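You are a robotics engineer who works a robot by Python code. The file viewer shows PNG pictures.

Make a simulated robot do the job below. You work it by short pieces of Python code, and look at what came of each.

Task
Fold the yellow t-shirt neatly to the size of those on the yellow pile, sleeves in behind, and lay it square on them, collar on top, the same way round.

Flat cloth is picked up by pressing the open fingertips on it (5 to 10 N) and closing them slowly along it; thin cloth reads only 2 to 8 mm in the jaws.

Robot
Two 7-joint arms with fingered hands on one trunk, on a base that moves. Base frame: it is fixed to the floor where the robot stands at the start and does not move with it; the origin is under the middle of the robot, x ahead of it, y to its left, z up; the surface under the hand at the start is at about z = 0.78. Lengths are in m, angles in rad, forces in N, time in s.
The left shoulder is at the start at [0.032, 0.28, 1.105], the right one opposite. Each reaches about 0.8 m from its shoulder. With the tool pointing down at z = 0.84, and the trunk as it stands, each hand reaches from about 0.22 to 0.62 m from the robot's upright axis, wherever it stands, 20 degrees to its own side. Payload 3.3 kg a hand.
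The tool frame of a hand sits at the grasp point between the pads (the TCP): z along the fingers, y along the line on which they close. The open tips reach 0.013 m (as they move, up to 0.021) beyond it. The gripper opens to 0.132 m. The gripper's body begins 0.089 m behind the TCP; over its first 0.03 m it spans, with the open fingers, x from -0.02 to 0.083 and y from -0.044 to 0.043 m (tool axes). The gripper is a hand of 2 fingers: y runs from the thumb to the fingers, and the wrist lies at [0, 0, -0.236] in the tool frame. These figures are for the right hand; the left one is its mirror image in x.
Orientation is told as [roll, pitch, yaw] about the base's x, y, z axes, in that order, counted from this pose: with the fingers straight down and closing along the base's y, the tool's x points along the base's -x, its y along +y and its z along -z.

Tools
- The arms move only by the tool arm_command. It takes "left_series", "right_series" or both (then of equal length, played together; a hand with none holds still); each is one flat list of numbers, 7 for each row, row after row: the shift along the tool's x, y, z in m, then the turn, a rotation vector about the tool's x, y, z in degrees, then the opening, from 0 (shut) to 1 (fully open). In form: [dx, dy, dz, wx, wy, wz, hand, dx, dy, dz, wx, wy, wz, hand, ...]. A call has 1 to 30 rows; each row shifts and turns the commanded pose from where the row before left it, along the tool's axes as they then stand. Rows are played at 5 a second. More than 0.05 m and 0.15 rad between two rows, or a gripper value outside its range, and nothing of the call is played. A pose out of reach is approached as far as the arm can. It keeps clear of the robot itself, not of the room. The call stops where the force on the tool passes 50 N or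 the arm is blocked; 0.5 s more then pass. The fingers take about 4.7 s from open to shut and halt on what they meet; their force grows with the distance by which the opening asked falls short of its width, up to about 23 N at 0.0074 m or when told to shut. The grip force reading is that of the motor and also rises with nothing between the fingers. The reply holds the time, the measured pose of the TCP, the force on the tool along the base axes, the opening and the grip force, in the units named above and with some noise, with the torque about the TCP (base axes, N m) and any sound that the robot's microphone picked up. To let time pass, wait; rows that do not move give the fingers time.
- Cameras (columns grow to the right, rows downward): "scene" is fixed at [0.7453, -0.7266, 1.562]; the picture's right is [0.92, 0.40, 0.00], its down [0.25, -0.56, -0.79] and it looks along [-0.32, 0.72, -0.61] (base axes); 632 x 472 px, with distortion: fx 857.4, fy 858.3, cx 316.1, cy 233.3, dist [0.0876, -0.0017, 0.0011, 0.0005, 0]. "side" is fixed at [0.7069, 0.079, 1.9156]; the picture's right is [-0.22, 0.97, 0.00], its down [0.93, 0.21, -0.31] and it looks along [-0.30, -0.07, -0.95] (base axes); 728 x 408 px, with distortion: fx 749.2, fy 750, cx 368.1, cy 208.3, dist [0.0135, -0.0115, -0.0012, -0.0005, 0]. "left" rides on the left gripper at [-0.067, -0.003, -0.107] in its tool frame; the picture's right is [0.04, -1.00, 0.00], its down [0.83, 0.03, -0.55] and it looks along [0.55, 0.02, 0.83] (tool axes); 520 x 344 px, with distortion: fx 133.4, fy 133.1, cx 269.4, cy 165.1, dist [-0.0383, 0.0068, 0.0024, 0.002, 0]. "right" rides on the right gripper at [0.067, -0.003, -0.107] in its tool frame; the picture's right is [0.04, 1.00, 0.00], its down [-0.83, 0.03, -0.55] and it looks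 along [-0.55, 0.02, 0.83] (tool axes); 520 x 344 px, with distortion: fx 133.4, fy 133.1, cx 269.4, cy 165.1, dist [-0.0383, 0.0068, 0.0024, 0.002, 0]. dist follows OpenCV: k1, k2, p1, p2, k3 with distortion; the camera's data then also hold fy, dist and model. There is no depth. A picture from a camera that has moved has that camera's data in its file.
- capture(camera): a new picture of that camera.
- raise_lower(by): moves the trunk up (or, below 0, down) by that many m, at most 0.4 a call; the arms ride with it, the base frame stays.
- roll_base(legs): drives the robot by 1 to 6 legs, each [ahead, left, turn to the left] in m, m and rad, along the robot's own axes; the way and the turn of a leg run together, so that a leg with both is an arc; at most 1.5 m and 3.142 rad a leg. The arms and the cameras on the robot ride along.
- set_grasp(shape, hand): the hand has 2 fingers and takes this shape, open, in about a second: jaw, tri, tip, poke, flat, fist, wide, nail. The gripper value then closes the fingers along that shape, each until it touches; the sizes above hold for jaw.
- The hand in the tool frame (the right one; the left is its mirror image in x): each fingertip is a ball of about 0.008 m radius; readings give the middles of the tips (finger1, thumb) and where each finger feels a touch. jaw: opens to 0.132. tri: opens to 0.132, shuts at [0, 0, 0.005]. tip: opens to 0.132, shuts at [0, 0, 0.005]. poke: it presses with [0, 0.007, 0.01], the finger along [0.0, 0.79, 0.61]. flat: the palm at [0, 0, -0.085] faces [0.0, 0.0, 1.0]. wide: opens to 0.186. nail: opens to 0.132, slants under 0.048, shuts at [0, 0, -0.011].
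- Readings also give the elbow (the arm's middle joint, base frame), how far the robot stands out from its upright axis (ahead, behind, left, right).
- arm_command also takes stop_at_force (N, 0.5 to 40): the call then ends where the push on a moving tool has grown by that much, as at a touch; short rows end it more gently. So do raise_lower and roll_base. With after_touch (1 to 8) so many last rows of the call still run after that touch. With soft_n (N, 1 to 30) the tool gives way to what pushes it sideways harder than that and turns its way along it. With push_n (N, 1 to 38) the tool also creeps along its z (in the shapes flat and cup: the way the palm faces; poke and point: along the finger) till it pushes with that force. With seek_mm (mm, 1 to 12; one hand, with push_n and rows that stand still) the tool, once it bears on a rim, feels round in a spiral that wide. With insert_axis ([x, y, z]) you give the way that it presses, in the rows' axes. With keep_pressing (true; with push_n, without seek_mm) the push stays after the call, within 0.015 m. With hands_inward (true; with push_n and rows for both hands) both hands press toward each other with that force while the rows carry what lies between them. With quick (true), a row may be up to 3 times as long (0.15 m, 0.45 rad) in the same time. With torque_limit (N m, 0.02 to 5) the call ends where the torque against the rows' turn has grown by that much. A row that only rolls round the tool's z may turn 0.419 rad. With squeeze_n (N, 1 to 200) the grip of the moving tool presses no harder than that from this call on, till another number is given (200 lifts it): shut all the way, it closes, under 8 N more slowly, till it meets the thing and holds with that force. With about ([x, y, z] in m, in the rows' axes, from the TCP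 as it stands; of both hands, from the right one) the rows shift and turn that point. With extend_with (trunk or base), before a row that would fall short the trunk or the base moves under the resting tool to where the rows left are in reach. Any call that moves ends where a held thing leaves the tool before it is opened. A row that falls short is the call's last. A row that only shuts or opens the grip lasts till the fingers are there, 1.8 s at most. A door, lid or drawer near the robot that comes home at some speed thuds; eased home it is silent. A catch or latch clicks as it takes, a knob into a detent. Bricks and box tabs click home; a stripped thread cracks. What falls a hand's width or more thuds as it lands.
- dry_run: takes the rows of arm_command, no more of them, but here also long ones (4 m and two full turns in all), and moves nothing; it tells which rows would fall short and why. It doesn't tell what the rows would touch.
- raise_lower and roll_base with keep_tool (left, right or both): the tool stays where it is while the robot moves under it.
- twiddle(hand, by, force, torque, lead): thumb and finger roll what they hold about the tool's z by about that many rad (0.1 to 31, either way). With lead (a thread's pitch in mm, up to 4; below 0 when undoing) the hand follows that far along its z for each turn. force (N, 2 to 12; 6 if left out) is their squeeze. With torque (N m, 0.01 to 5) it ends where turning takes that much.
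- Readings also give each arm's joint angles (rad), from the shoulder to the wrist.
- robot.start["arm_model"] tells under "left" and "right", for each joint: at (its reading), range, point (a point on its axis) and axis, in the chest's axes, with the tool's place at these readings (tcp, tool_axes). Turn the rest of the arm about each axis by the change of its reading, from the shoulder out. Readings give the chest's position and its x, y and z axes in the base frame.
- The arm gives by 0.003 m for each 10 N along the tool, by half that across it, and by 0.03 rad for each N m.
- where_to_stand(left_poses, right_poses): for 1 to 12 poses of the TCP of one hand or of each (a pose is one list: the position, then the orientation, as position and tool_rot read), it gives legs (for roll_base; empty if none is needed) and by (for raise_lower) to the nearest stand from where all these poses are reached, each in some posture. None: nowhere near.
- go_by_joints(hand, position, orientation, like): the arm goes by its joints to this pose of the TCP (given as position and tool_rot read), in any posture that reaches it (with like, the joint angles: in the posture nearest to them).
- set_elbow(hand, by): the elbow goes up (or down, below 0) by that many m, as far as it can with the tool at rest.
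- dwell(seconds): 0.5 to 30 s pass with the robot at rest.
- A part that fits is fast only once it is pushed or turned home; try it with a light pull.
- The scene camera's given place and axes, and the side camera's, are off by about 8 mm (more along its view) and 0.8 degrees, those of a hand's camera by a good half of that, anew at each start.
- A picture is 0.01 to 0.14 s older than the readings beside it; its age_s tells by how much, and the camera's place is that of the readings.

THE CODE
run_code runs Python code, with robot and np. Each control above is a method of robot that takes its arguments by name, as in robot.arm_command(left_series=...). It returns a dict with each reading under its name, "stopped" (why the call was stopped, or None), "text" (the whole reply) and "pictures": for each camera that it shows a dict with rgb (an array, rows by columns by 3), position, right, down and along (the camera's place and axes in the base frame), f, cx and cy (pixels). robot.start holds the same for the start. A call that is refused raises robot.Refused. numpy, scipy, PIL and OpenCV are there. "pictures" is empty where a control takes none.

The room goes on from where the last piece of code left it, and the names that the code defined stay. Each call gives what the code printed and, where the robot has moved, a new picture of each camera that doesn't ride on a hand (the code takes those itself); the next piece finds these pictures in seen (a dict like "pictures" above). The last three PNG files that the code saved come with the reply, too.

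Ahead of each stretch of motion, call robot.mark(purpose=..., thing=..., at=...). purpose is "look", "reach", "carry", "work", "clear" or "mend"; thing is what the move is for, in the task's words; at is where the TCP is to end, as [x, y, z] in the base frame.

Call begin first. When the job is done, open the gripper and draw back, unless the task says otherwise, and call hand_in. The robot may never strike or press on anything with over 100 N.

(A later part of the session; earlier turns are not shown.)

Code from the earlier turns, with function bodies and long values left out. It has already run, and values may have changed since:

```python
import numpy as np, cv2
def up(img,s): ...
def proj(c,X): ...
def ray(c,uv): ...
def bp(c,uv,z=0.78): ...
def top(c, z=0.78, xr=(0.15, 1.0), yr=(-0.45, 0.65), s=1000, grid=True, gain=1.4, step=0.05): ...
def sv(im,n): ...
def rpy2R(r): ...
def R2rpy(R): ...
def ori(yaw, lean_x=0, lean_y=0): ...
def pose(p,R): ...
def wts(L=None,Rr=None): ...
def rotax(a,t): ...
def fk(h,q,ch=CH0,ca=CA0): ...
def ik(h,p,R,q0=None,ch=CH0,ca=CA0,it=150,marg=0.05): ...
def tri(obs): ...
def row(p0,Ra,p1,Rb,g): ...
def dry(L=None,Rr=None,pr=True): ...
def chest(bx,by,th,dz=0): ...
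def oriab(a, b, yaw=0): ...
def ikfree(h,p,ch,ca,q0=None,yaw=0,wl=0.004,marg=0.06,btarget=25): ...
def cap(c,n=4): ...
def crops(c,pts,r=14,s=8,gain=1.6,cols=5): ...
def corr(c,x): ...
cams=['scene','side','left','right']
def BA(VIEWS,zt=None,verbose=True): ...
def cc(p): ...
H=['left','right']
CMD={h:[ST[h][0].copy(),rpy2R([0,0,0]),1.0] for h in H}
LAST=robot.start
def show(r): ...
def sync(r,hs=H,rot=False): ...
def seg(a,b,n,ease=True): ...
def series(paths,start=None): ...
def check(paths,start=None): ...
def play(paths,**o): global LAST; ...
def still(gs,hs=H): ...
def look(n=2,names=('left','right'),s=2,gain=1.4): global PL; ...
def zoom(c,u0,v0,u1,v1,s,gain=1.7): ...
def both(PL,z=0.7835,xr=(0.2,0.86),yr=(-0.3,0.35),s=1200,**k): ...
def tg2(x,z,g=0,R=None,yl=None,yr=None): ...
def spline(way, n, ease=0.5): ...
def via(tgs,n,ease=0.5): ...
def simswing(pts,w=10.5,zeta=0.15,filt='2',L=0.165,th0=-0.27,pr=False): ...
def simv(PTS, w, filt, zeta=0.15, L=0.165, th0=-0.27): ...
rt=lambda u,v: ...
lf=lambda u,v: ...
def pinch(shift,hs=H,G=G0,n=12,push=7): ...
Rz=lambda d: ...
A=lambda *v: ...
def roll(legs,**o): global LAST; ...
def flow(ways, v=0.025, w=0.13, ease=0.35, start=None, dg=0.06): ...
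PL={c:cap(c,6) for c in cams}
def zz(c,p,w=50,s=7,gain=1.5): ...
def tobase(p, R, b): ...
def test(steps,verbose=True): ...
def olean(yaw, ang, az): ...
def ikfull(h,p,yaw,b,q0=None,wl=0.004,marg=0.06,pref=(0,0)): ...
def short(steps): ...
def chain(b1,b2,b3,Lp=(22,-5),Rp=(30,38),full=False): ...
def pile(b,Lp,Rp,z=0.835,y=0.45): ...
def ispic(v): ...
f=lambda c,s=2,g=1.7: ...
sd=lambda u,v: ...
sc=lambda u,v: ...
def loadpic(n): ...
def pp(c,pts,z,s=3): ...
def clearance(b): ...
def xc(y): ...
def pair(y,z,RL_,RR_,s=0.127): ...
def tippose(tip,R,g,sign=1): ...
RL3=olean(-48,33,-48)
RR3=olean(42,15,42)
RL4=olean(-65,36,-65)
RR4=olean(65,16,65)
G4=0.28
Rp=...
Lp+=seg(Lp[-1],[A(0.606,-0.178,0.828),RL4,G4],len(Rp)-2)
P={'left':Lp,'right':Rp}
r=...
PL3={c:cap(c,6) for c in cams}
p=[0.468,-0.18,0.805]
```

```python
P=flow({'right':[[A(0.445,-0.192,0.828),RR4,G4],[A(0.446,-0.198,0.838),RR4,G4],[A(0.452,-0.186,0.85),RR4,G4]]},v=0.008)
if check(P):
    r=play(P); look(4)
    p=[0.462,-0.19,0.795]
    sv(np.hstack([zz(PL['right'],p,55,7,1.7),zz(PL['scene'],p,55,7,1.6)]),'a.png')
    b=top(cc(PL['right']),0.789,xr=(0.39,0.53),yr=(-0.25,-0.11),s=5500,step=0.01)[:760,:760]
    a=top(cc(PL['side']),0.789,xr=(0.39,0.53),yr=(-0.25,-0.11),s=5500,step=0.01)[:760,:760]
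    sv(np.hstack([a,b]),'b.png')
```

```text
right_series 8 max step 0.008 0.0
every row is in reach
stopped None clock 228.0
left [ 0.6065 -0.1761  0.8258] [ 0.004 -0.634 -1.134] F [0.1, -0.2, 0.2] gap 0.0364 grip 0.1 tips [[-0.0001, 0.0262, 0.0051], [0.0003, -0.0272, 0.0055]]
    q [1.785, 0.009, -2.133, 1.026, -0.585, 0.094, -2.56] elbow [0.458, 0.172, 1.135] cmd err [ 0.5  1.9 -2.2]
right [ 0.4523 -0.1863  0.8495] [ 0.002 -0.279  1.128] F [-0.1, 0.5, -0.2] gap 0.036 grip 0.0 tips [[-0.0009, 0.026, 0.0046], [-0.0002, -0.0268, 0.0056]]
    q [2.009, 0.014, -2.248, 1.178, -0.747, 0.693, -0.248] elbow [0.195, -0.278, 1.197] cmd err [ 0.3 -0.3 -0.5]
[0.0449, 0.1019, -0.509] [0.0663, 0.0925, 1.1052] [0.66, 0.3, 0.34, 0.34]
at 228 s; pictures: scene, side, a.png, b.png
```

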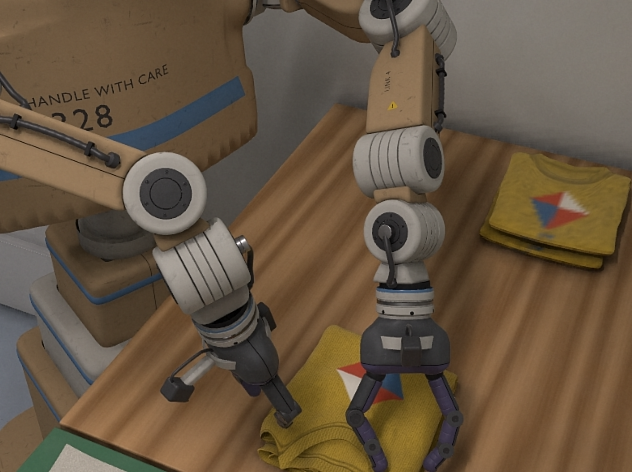

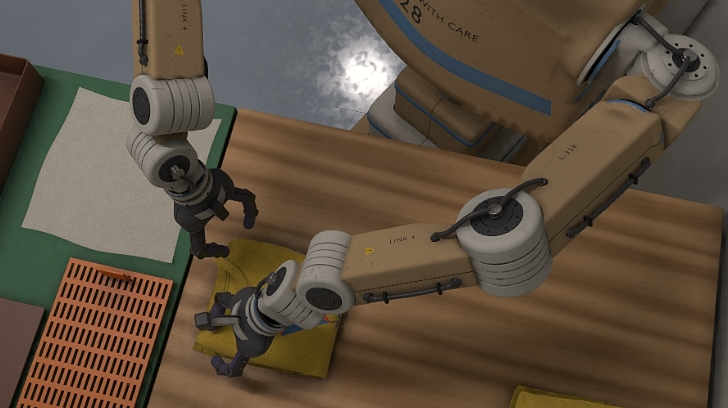

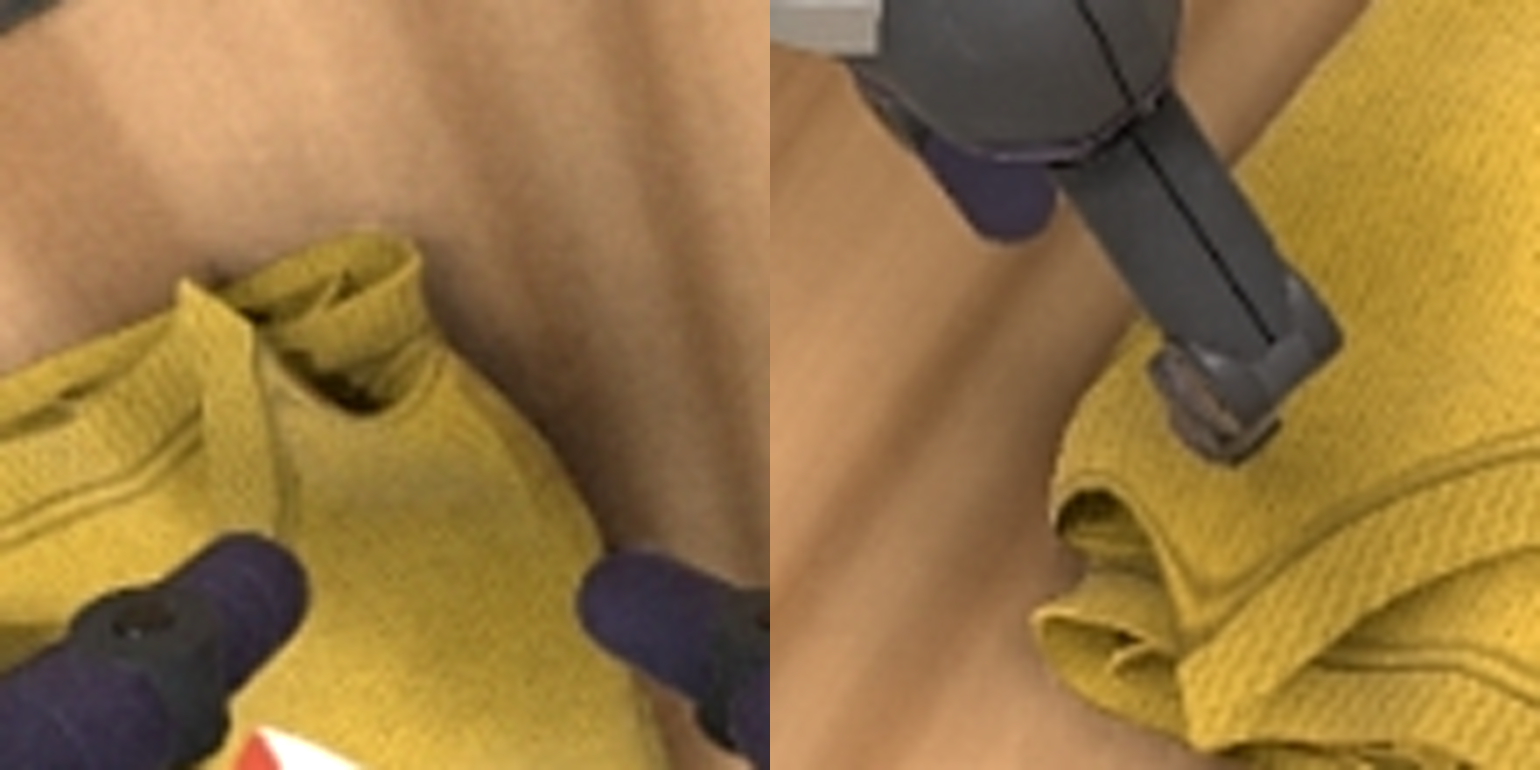

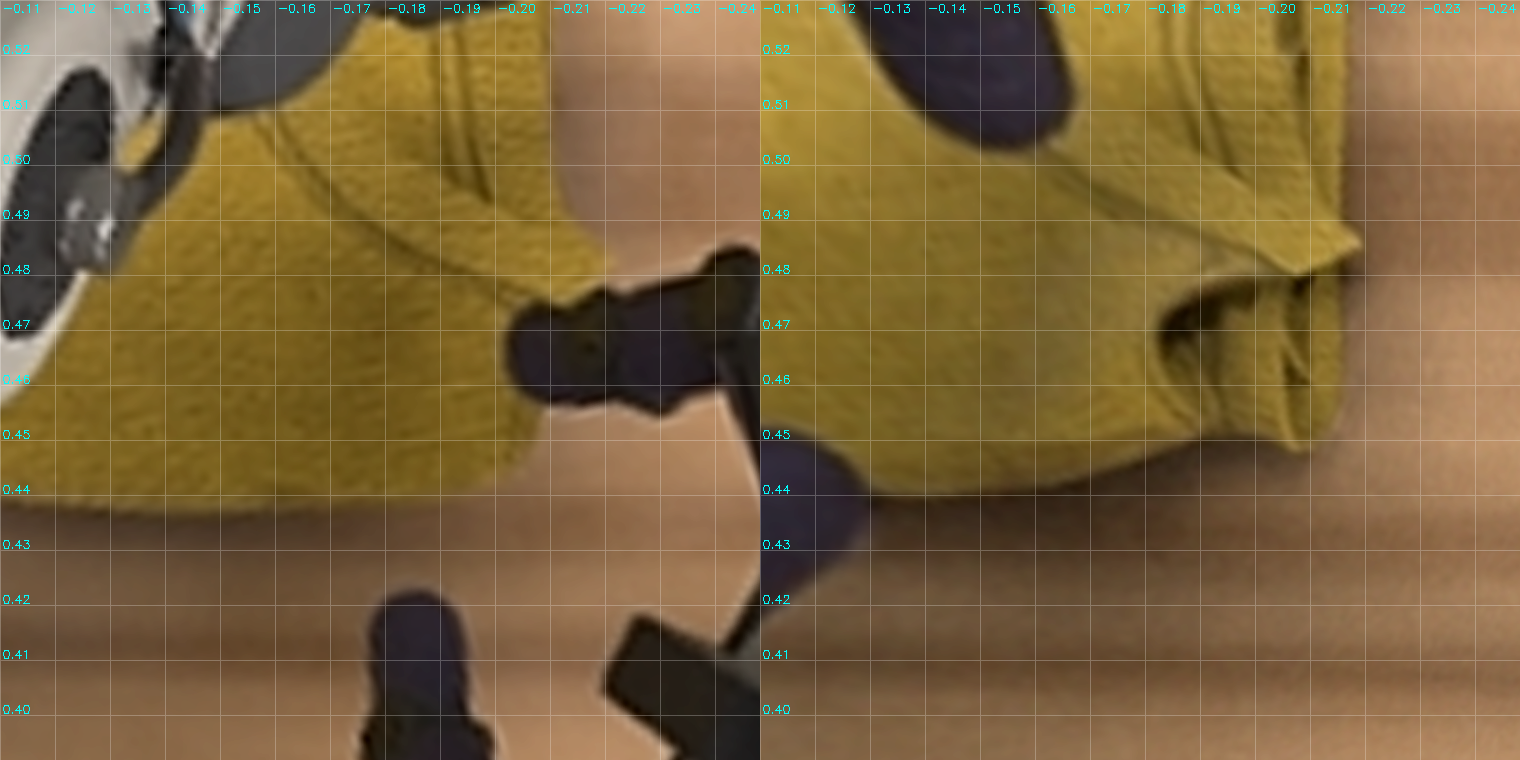

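```python
RL5=ori(-65,11.6,-34.3); RR5=ori(65,10.4,12.8); G5=0.315
def centre(c,R): return np.array(c,float)-0.005*R[:,2]
cL=centre([0.6075,-0.178,0.7945],RL5); cR=centre([0.4585,-0.174,0.7945],RR5)
cL[:2]+=[-0.001,0.001]
print(cL,cR,RL5[:,1],RR5[:,1])
P=flow({'left':[[cL+A(0,0,0.016),RL5,G5],[cL,RL5,G5]],'right':[[cR+A(0,0,0.028),RR5,G5],[cR,RR5,G5]]},v=0.009)
dL=np.array([-0.906,-0.423,0])*0.020; dR=np.array([0.906,-0.423,0])*0.020
T={'left':P['left']+[[cL+dL,RL5,0]],'right':P['right']+[[cR+dR,RR5,0]]}
if check(T):
    robot.mark(purpose='reach',thing='folded yellow t-shirt, both corners at the collar end',at=[0.589,-0.186,0.795])
    play(P)
    r=pinch({'left':dL,'right':dR},H,G5,14,6)
    if not r['stopped'] and min(r['left_grip_force'],r['right_grip_force'])>15:
        robot.mark(purpose='carry',thing='folded yellow t-shirt',at=[0.60,0.44,0.835])
        pl,pr=CMD['left'][0],CMD['right'][0]
        P=flow({'left':[[pl+A(0,0.008,0.042),RL5,0]],'right':[[pr+A(0,0.008,0.042),RR5,0]]},v=0.01)
        if check(P): play(P)
    look(3)
    sv(np.clip(up(PL['scene']['rgb'][272:472,180:480],5)*1.3,0,255).astype(np.uint8),'c.png')
```

```text
[ 0.60555376 -0.17420205  0.79853437] [ 0.45760491 -0.17510165  0.79929429] [ 0.91311315  0.40249551 -0.06497493] [-0.89999007  0.43039392 -0.06913   ]
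left_series 9 max step 0.02 0.02
right_series 9 max step 0.02 0.02
every row is in reach
stopped None clock 230.1
left [ 0.6057 -0.1727  0.798 ] [-0.078 -0.628 -1.103] F [0.0, -0.1, 3.0] gap 0.041 grip 0.1 tips [[0.0, 0.0286, 0.005], [0.0, -0.0294, 0.0055]]
    q [1.709, 0.028, -2.14, 0.967, -0.515, 0.15, -2.601] elbow [0.462, 0.176, 1.113] cmd err [ 0.1  1.5 -0.5]
right [ 0.4581 -0.175   0.7984] [-0.066 -0.278  1.14 ] F [-0.1, 0.6, 1.1] gap 0.0396 grip 0.0 tips [[-0.0001, 0.0277, 0.006], [-0.0001, -0.0291, 0.0046]]
    q [1.904, 0.009, -2.238, 1.227, -0.696, 0.49, -0.225] elbow [0.203, -0.28, 1.168] cmd err [ 0.5  0.1 -0.9]
[0.0449, 0.1019, -0.509] [0.066, 0.0927, 1.1053] [0.65, 0.3, 0.34, 0.34]
stopped None clock 234.2
left [ 0.5909 -0.1828  0.796 ] [-0.075 -0.63  -1.103] F [1.4, 1.3, 6.1] gap 0.0104 grip 22.9 tips [[0.0001, 0.0087, 0.0028], [-0.0001, -0.0084, 0.0021]]
    q [1.703, -0.003, -2.133, 0.976, -0.525, 0.115, -2.574] elbow [0.457, 0.168, 1.112] cmd err [ 3.5 -0.1 -2.5]
right [ 0.4766 -0.1814  0.7945] [-0.072 -0.278  1.14 ] F [-1.8, 1.3, 6.4] gap 0.0137 grip 23.3 tips [[0.0002, 0.0087, 0.0023], [-0.0002, -0.0088, 0.0022]]
    q [1.866, -0.051, -2.276, 1.07, -0.686, 0.569, -0.271] elbow [0.211, -0.266, 1.155] cmd err [ 0.9  2.2 -4.8]
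[0.0449, 0.1019, -0.509] [0.0652, 0.0934, 1.1053] [0.64, 0.3, 0.34, 0.34]
left_series 6 max step 0.0082 0.0
right_series 6 max step 0.0082 0.0
every row is in reach
stopped None clock 236.7
left [ 0.5887 -0.1759  0.8344] [-0.075 -0.627 -1.105] F [-0.2, -0.1, 0.1] gap 0.0104 grip 23.0 tips [[0.0001, 0.0087, 0.0028], [-0.0001, -0.0084, 0.0021]]
    q [1.808, 0.049, -2.096, 1.098, -0.586, 0.115, -2.536] elbow [0.463, 0.182, 1.142] cmd err [-2.2 -1.1 -3.6]
right [ 0.4774 -0.174   0.835 ] [-0.07  -0.278  1.14 ] F [0.0, 0.3, -0.6] gap 0.0133 grip 22.8 tips [[0.0002, 0.0087, 0.0023], [0.0, -0.0099, 0.002]]
    q [1.943, -0.04, -2.19, 1.096, -0.794, 0.593, -0.284] elbow [0.206, -0.265, 1.178] cmd err [ 0.8 -0.6 -1.5]
[0.0449, 0.1019, -0.509] [0.0665, 0.0925, 1.1042] [0.63, 0.3, 0.35, 0.34]
at 239 s; pictures: scene, side, a.png, c.png
```

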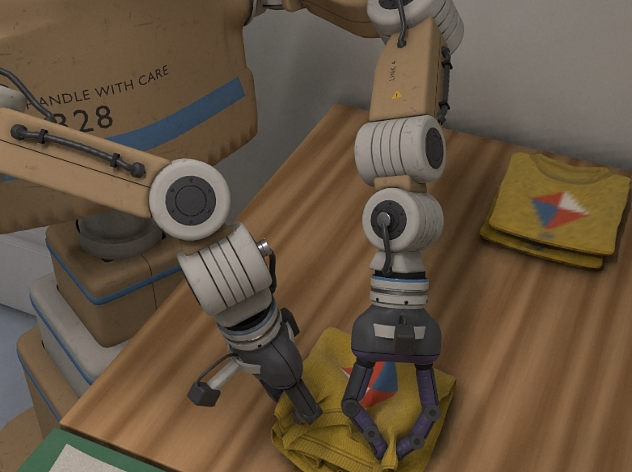

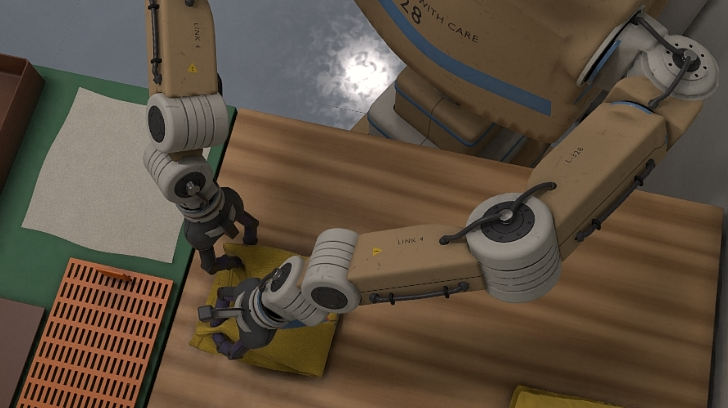

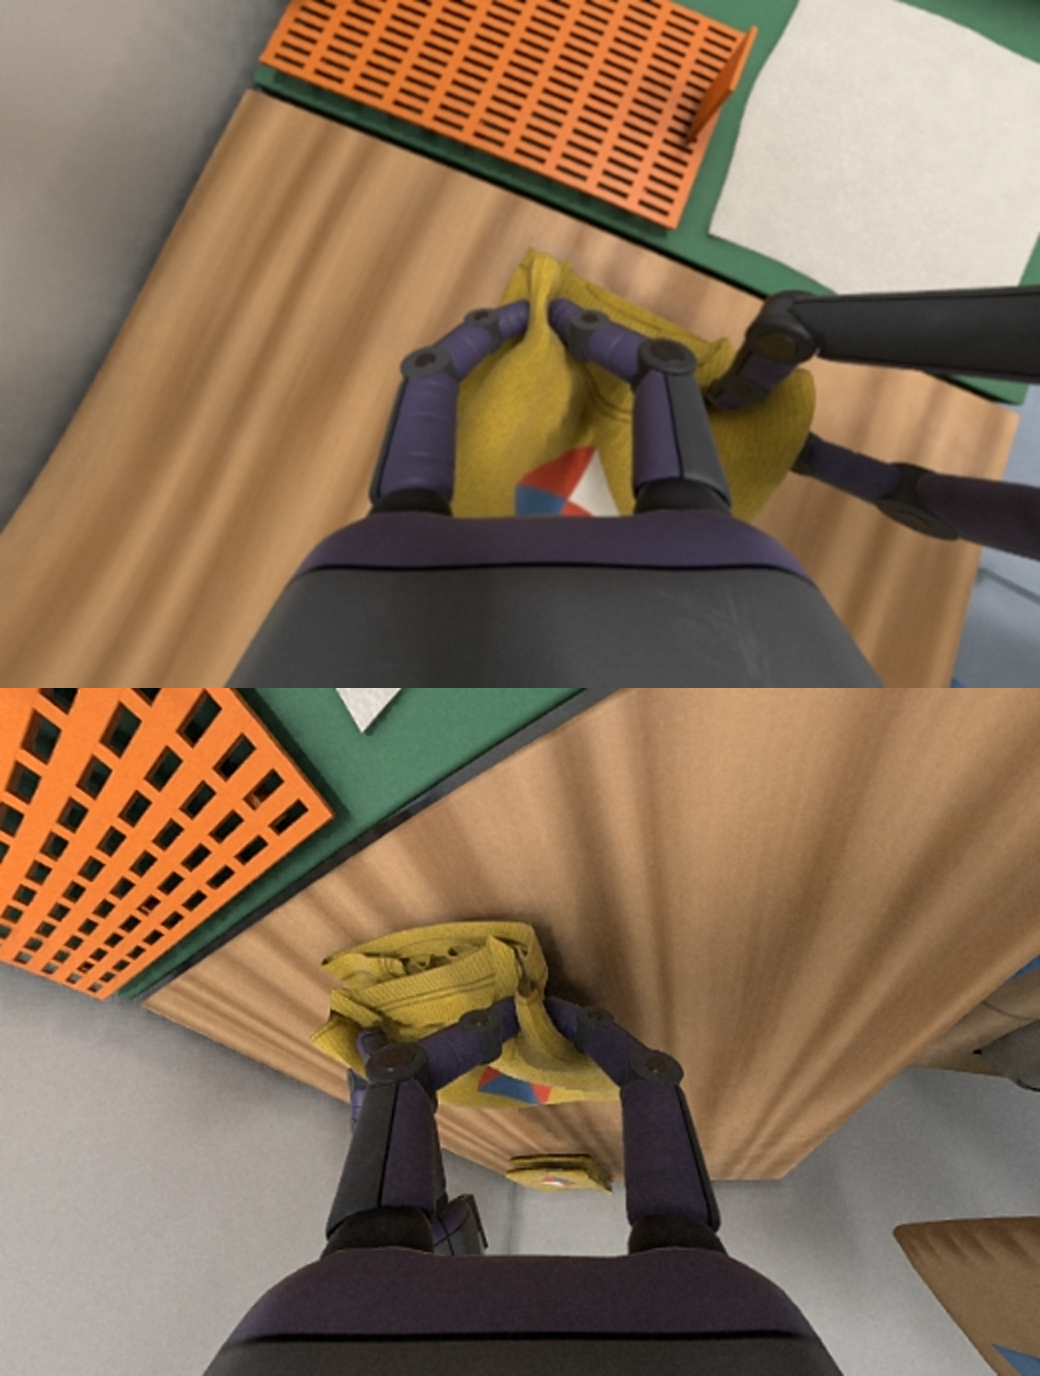

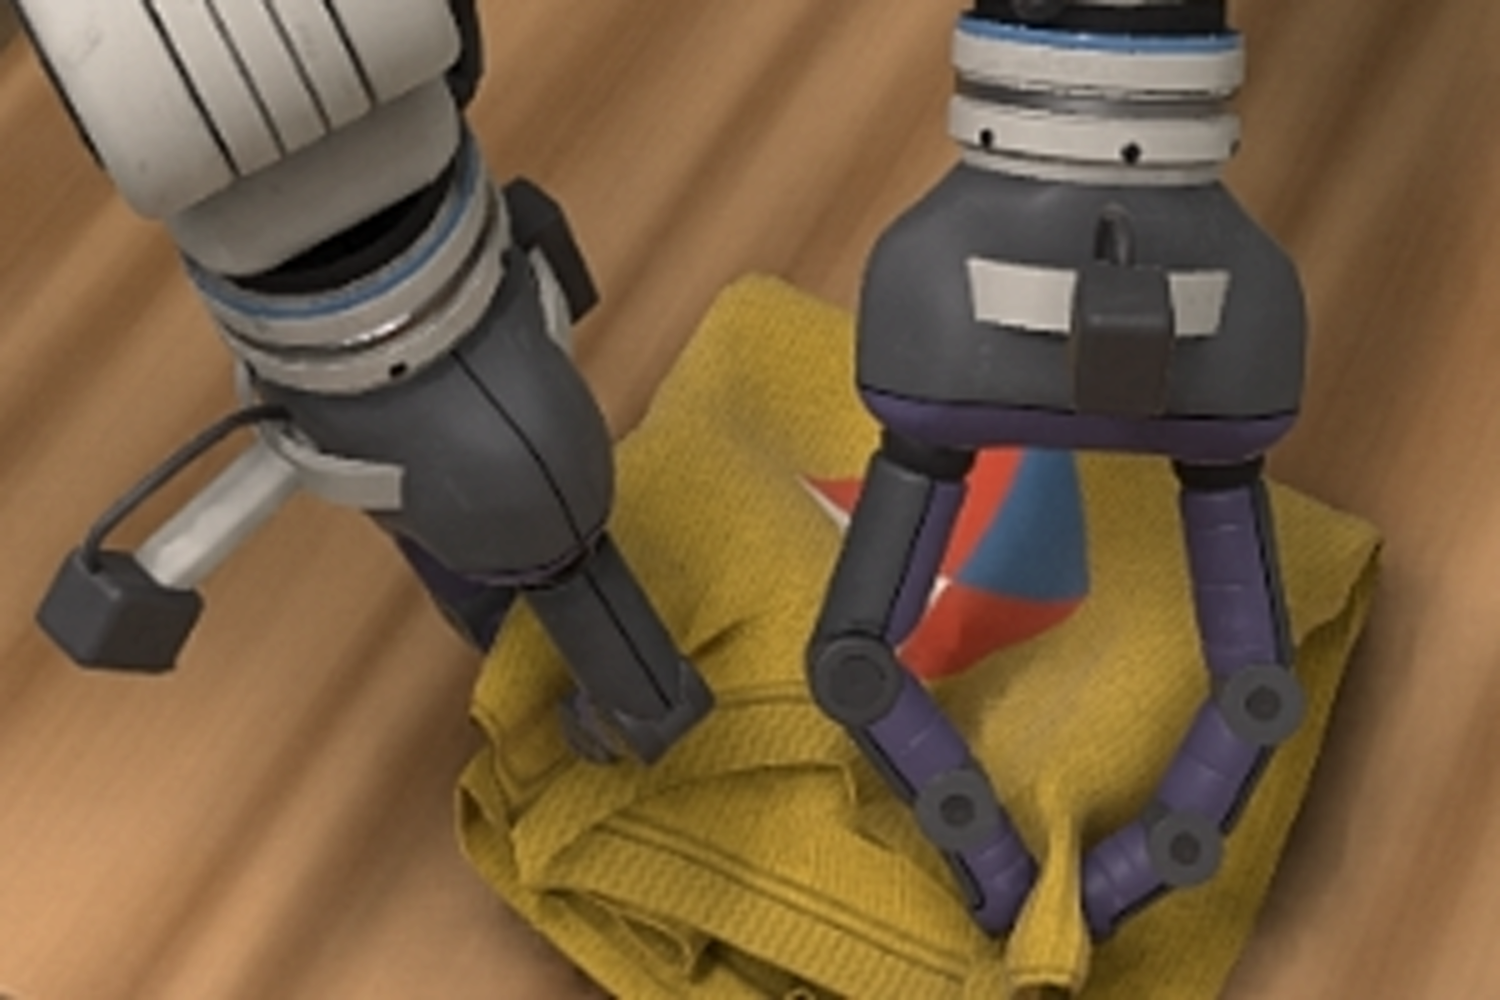

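```python
PL3={c:cap(c,6) for c in cams}
pL=[0.60,-0.195,0.81]; pR=[0.468,-0.195,0.82]
sv(np.vstack([np.hstack([zz(PL3['right'],[0.53,-0.2,0.81],75,5,1.7),zz(PL3['scene'],pR,75,5,1.6)]),np.hstack([zz(PL3['left'],pL,75,5,1.6),zz(PL3['side'],[0.53,-0.2,0.81],75,5,1.7)])]),'a.png')
sv(np.hstack([top(cc(PL3[c]),0.785,xr=(0.40,0.68),yr=(-0.27,-0.10),s=3000,step=0.02) for c in ('left','side','right')]),'b.png')
```

```text
at 246 s; pictures: a.png, b.png
```

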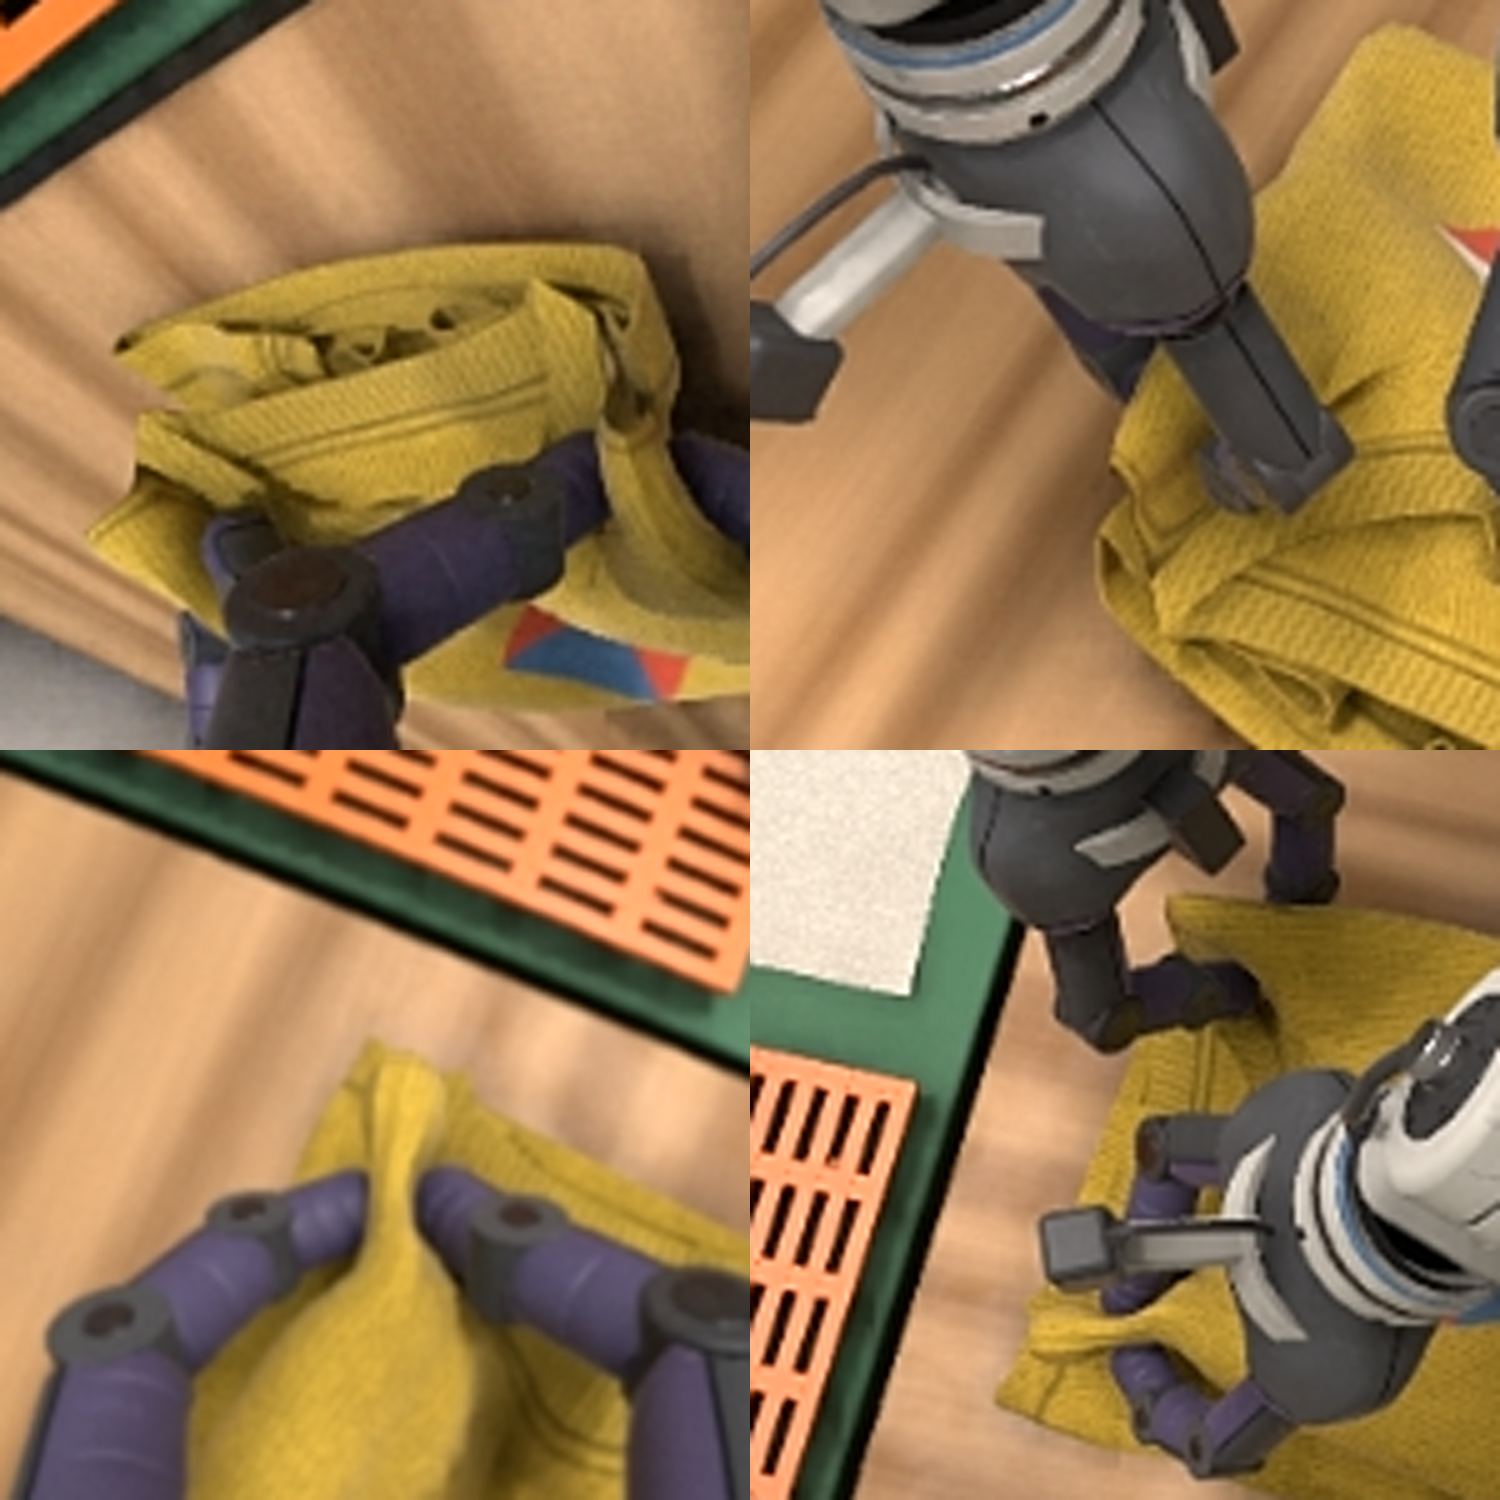

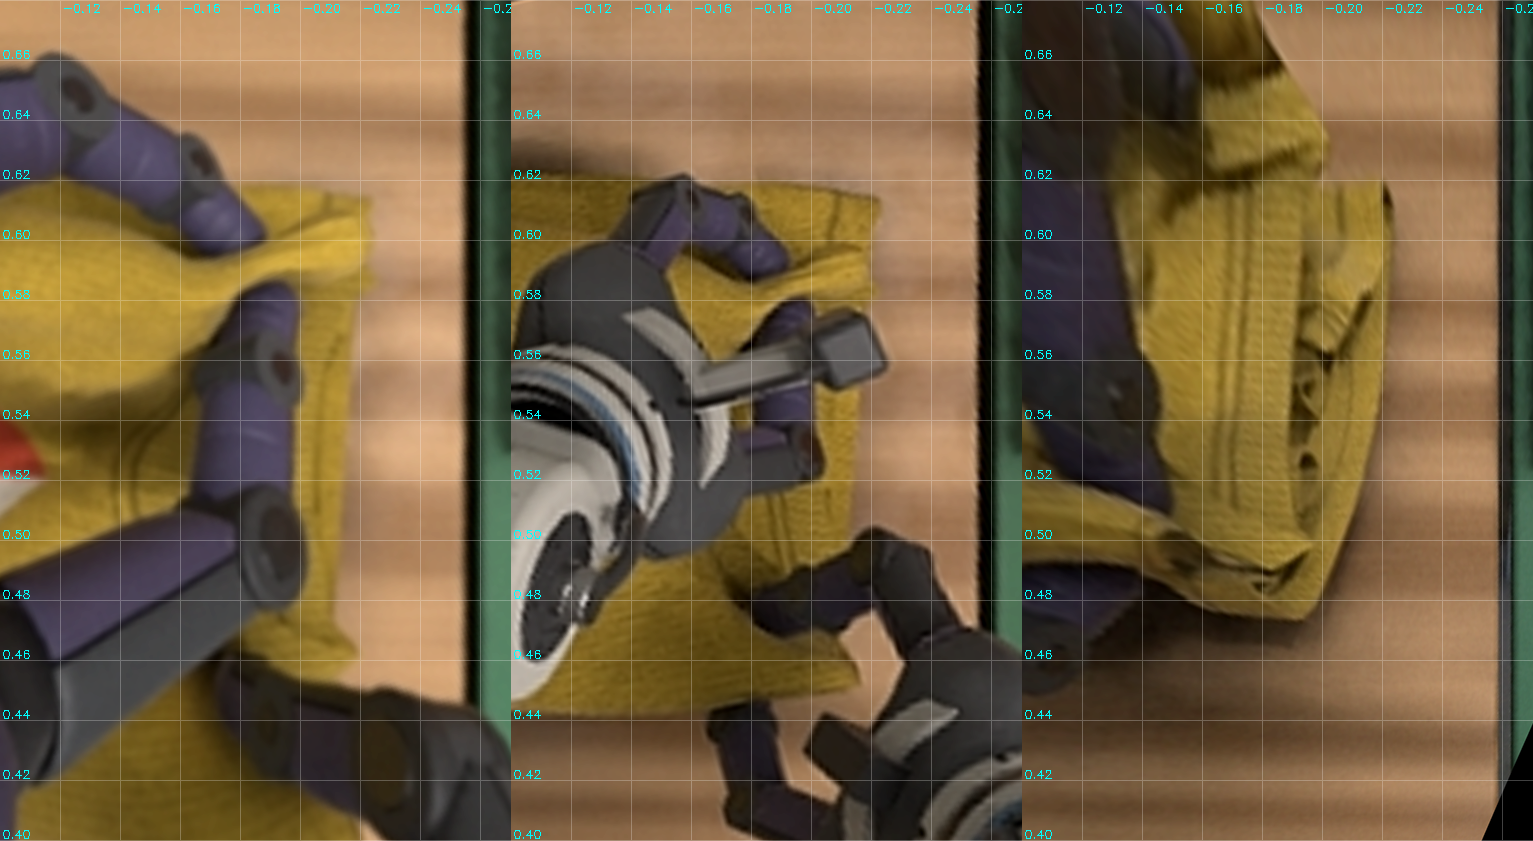

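```python
aL=np.array([0.423,-0.906,0]); aL/=np.linalg.norm(aL)
RLt=lambda th: rotax(aL,-np.radians(th))@olean(-65,36,-65)
tin=A(0.579,-0.192,0.7985)
robot.mark(purpose='mend',thing='folded yellow t-shirt, take the far hem corner too',at=[0.586,-0.187,0.797])
Lp=flow({'left':[tippose(tin+A(0,0,0.002),RLt(3),0,-1)]},v=0.009)['left']
Lp+=[tippose(tin+A(0,0,0.002),RLt(2),g,-1) for g in (0.05,0.10,0.15,0.20,0.25,0.29,0.32)]
Lp+=[tippose(tin+A(0,0,0.002-0.001*i),RLt(2+2*i),0.32,-1) for i in (1,2,3)]
Rp=seg(CMD['right'],[A(0.476,-0.180,0.816),RR5,0],5); Rp+=[Rp[-1]]*(len(Lp)-5)
P={'left':Lp,'right':Rp}
T={'left':Lp+[tippose(tin-A(0,0,0.005),RLt(14),0,-1)],'right':Rp+[Rp[-1]]}
print(np.round(Lp[-1][0],4), np.round(Lp[-1][0]+Lp[-1][1]@[0,0.0085+0.066*0.32,0.005],4))
if check(T):
    r=play(P); print([l for l in r['text'].split('\n') if 'touch' in l]); look(4)
    sv(np.hstack([top(cc(PL[c]),0.785,xr=(0.53,0.67),yr=(-0.25,-0.11),s=5500,step=0.01)[:760,:760] for c in ('left','side')]),'b.png')
    sv(np.hstack([zz(PL['scene'],[0.61,-0.16,0.79],55,7,1.6),zz(PL['right'],[0.58,-0.19,0.79],55,7,1.6)]),'c.png')
```

```text
[ 0.6049 -0.1767  0.7974] [ 0.6322 -0.1672  0.7893]
left_series 16 max step 0.0208 0.105
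right_series 16 max step 0.0053 0.0
every row is in reach
stopped None clock 249.2
left [ 0.6044 -0.1786  0.7974] [-0.162 -0.627 -1.039] F [0.9, -0.4, 6.4] gap 0.0425 grip 0.1 tips [[0.0003, 0.0291, 0.0045], [0.0001, -0.0294, 0.0051]]
    q [1.686, 0.023, -2.122, 0.908, -0.499, 0.211, -2.585] elbow [0.462, 0.174, 1.106] cmd err [-0.5 -1.9  0. ]
right [ 0.4763 -0.1804  0.8141] [-0.07  -0.278  1.14 ] F [0.0, 0.4, -0.4] gap 0.0133 grip 23.3 tips [[0.0002, 0.0087, 0.0023], [0.0, -0.0099, 0.002]]
    q [1.895, -0.033, -2.208, 1.08, -0.77, 0.569, -0.304] elbow [0.208, -0.269, 1.164] cmd err [ 0.3 -0.4 -1.9]
[0.0449, 0.1019, -0.509] [0.066, 0.0928, 1.1043] [0.66, 0.3, 0.34, 0.34]
['left_touch: [[0.0049, 0.0272, 0.0138], -]']
at 249 s; pictures: scene, side, a.png, b.png, c.png
```

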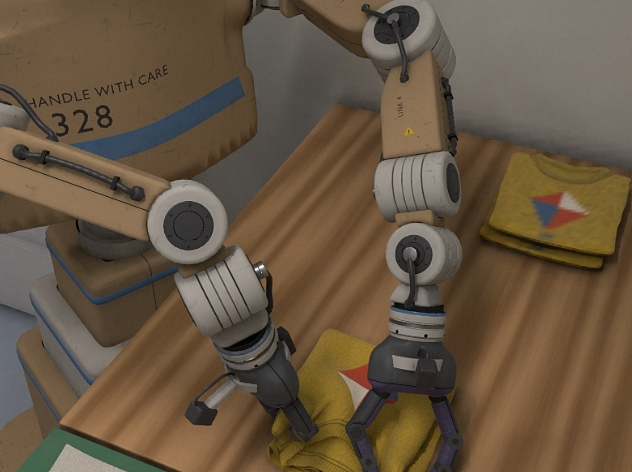

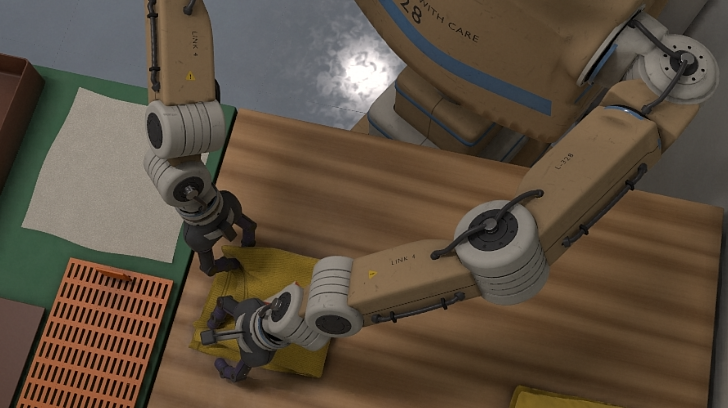

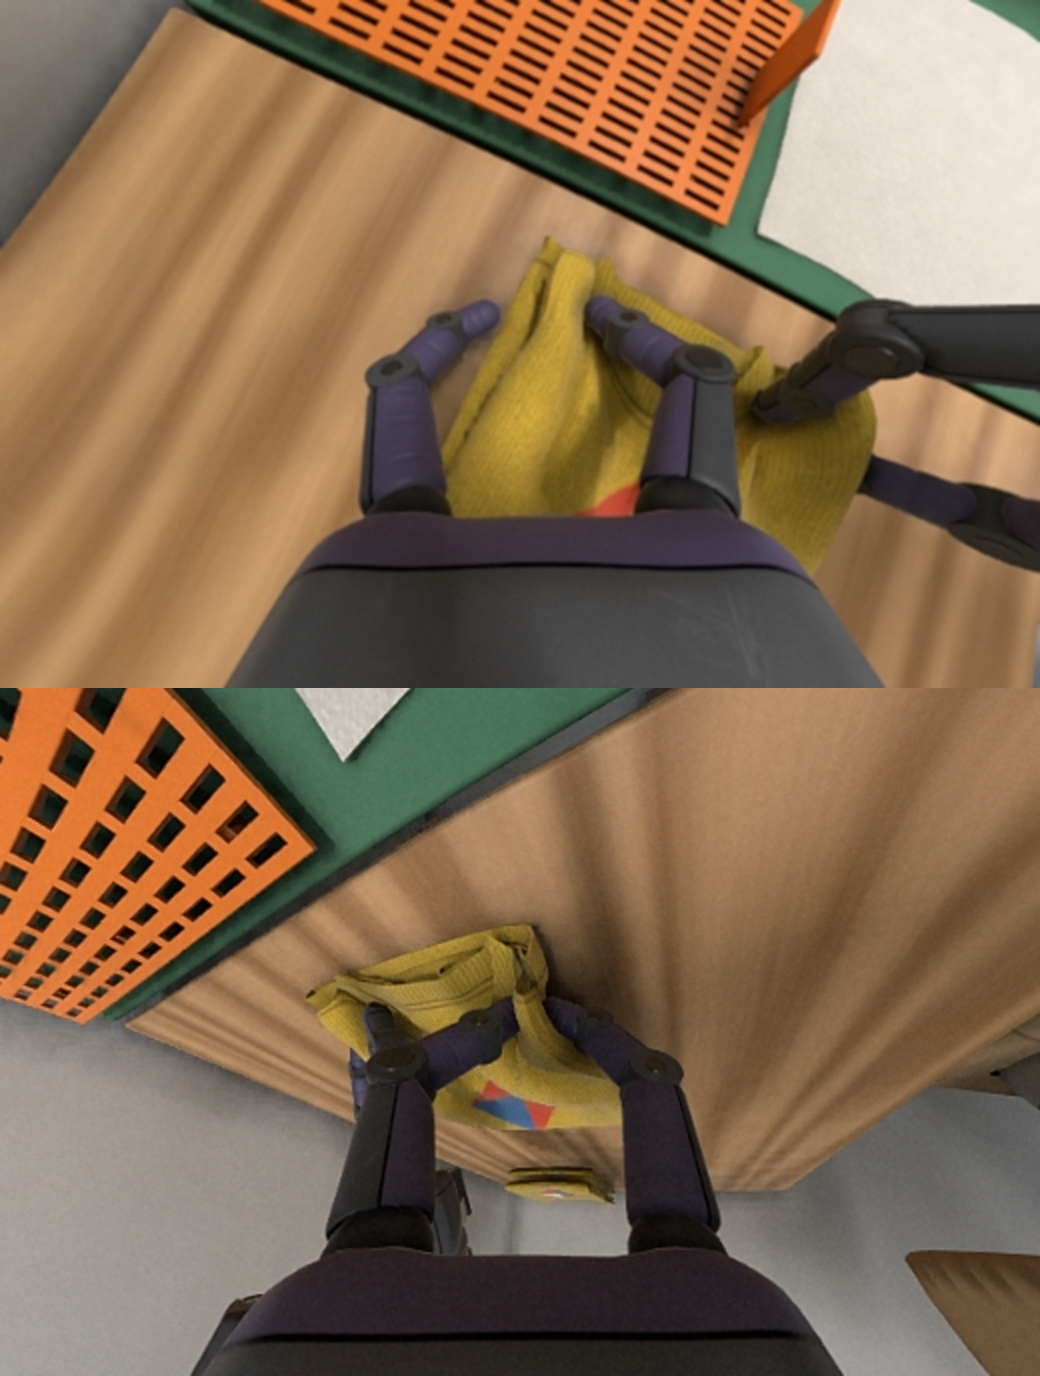

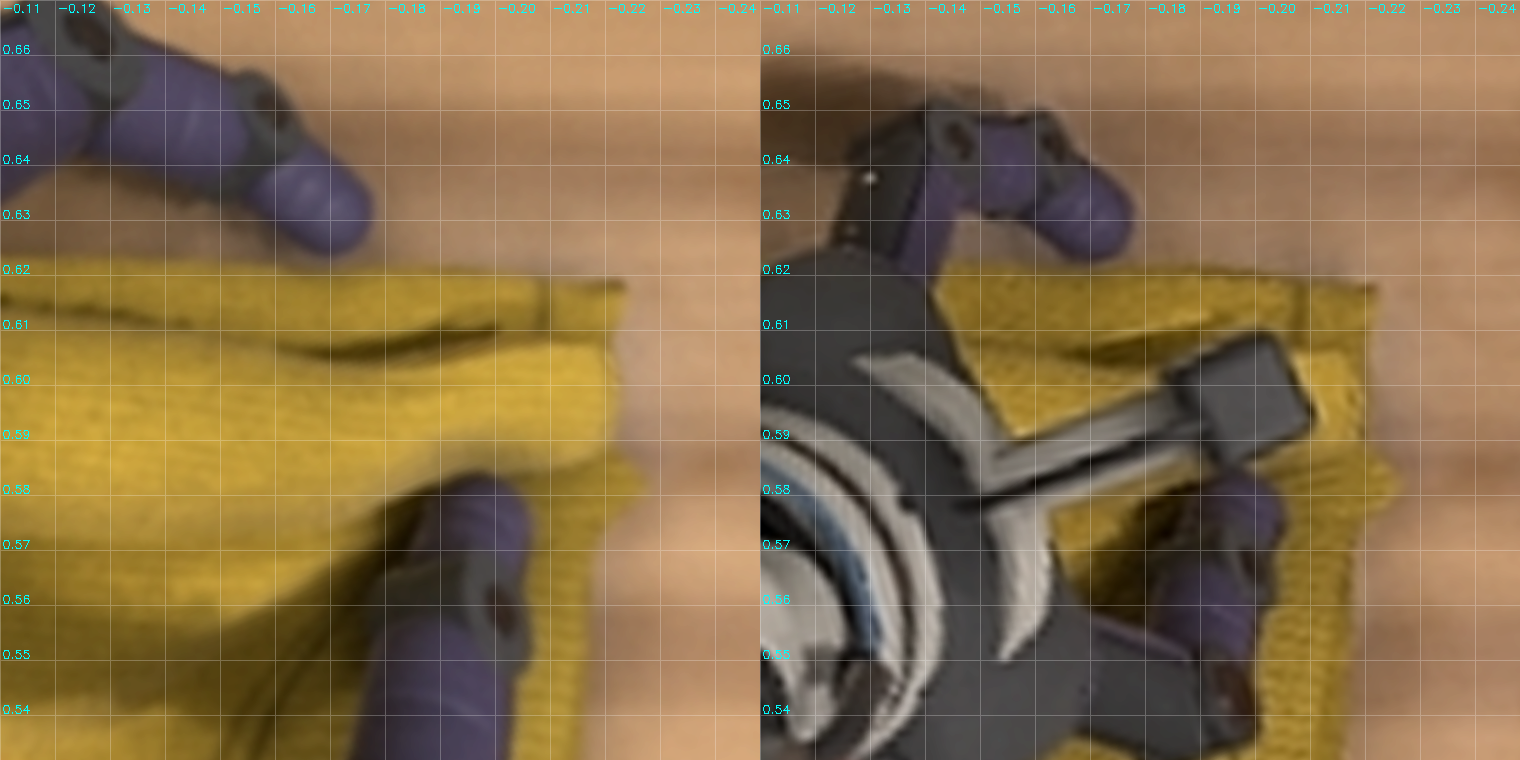

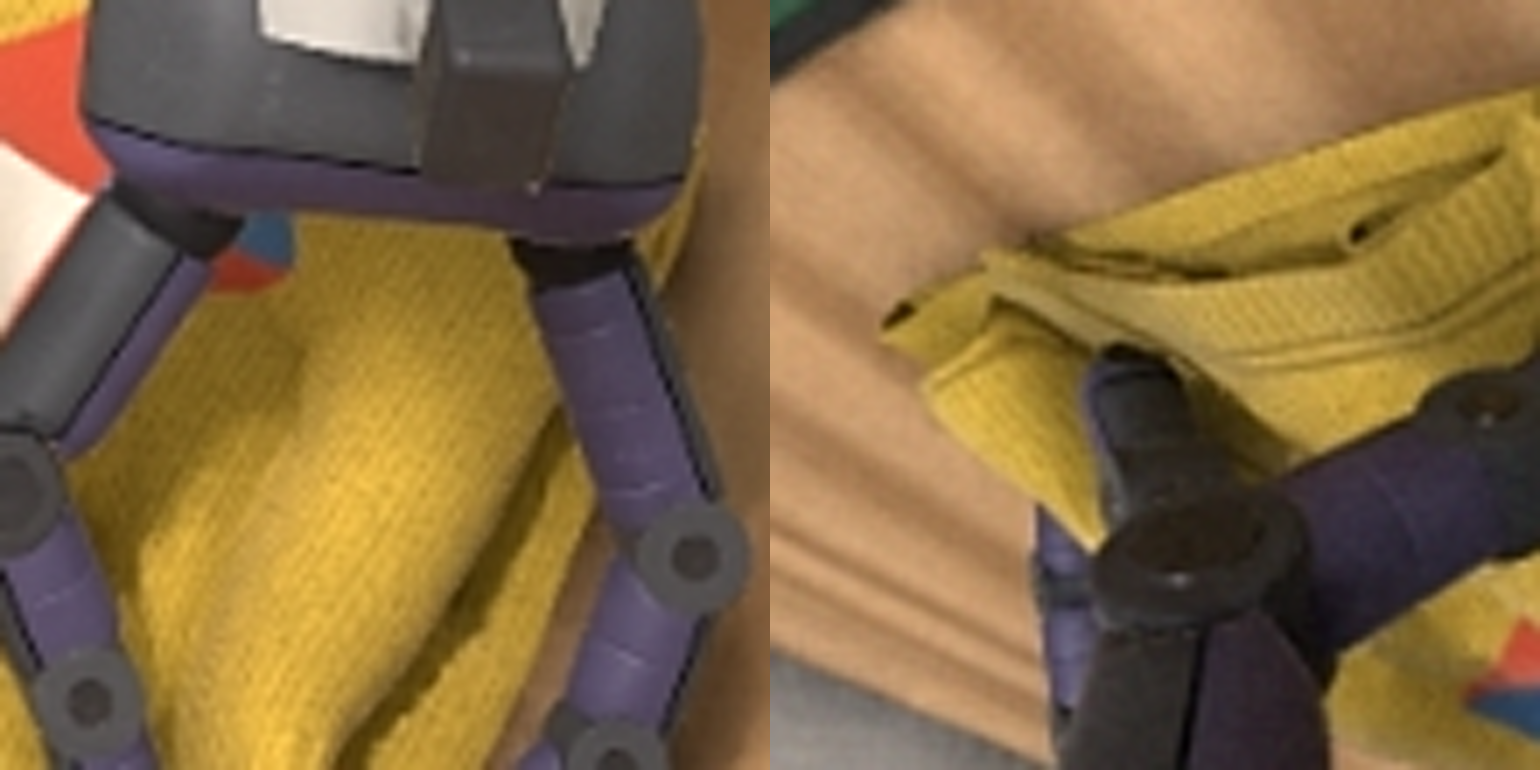

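```python
Lp=[CMD['left']]*2
for t in np.linspace(0,1,15)[1:]:
    g=0.32*(1-t); sep=2*(0.0085+0.066*g); th=min(17,max(8,np.degrees(np.arcsin(0.0080/sep))))
    Lp.append(tippose([tin[0],tin[1],0.7893+sep*np.sin(np.radians(th))],RLt(th),g,-1))
Lp+=[Lp[-1]]*2
if check({'left':Lp}):
    r=play({'left':Lp},push_n=9); sync(r,['left']); print([l for l in r['text'].split('\n') if 'touch' in l])
    if not r['stopped'] and r['left_grip_force']>15:
        robot.mark(purpose='carry',thing='folded yellow t-shirt',at=[0.60,0.44,0.835])
        pl,pr=CMD['left'][0],CMD['right'][0]
        P=flow({'left':[[A(pl[0],-0.176,0.842),RLt(8),0]],'right':[[A(0.476,-0.170,0.842),RR5,0]]},v=0.01)
        if check(P): play(P)
    look(3)
    sv(np.hstack([zz(PL['scene'],[0.57,-0.14,0.81],75,5,1.6),zz(PL['right'],[0.54,-0.19,0.82],75,5,1.6)]),'c.png')
    sv(np.hstack([top(cc(PL[c]),0.785,xr=(0.40,0.68),yr=(-0.27,-0.10),s=3000,step=0.02) for c in ('left','side','right')]),'b.png')
```

```text
left_series 18 max step 0.0015 0.027
every row is in reach
stopped None clock 253.1
left [ 0.588  -0.1906  0.7918] [-0.359 -0.609 -0.918] F [2.5, 1.4, 10.0] gap 0.014 grip 22.6 tips [[-0.0001, 0.0071, 0.0005], [-0.0005, -0.0123, 0.002]]
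    q [1.621, 0.028, -2.07, 0.829, -0.447, 0.323, -2.56] elbow [0.462, 0.175, 1.088] cmd err [ 1.8 -5.2 -3.9]
right [ 0.4764 -0.1802  0.8139] [-0.07  -0.278  1.14 ] F [-0.4, 0.2, -0.4] gap 0.0133 grip 23.1 tips [[0.0002, 0.0087, 0.0023], [0.0, -0.0099, 0.002]]
    q [1.894, -0.035, -2.208, 1.079, -0.77, 0.571, -0.305] elbow [0.208, -0.269, 1.164] cmd err [ 0.4 -0.2 -2.1]
[0.0449, 0.1019, -0.509] [0.066, 0.0932, 1.1043] [0.64, 0.3, 0.34, 0.34]
[]
left_series 7 max step 0.0087 0.026
right_series 7 max step 0.0047 0.0
every row is in reach
stopped None clock 254.9
left [ 0.5853 -0.1758  0.838 ] [-0.166 -0.623 -1.033] F [-0.2, -0.1, 0.0] gap 0.0097 grip 10.2 tips [[-0.0001, 0.0062, 0.0032], [0.0001, -0.0117, 0.0043]]
    q [1.799, 0.077, -2.07, 1.096, -0.574, 0.155, -2.51] elbow [0.467, 0.188, 1.14] cmd err [-2.7  0.2 -4. ]
right [ 0.4763 -0.1703  0.8402] [-0.07  -0.278  1.14 ] F [0.0, 0.4, -0.5] gap 0.0133 grip 23.4 tips [[0.0002, 0.0087, 0.0023], [0.0, -0.0099, 0.002]]
    q [1.953, -0.04, -2.175, 1.108, -0.808, 0.59, -0.279] elbow [0.206, -0.265, 1.181] cmd err [ 0.3 -0.3 -1.8]
[0.0449, 0.1019, -0.509] [0.0664, 0.0926, 1.1042] [0.63, 0.3, 0.35, 0.34]
at 256 s; pictures: scene, side, a.png, c.png, b.png
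```

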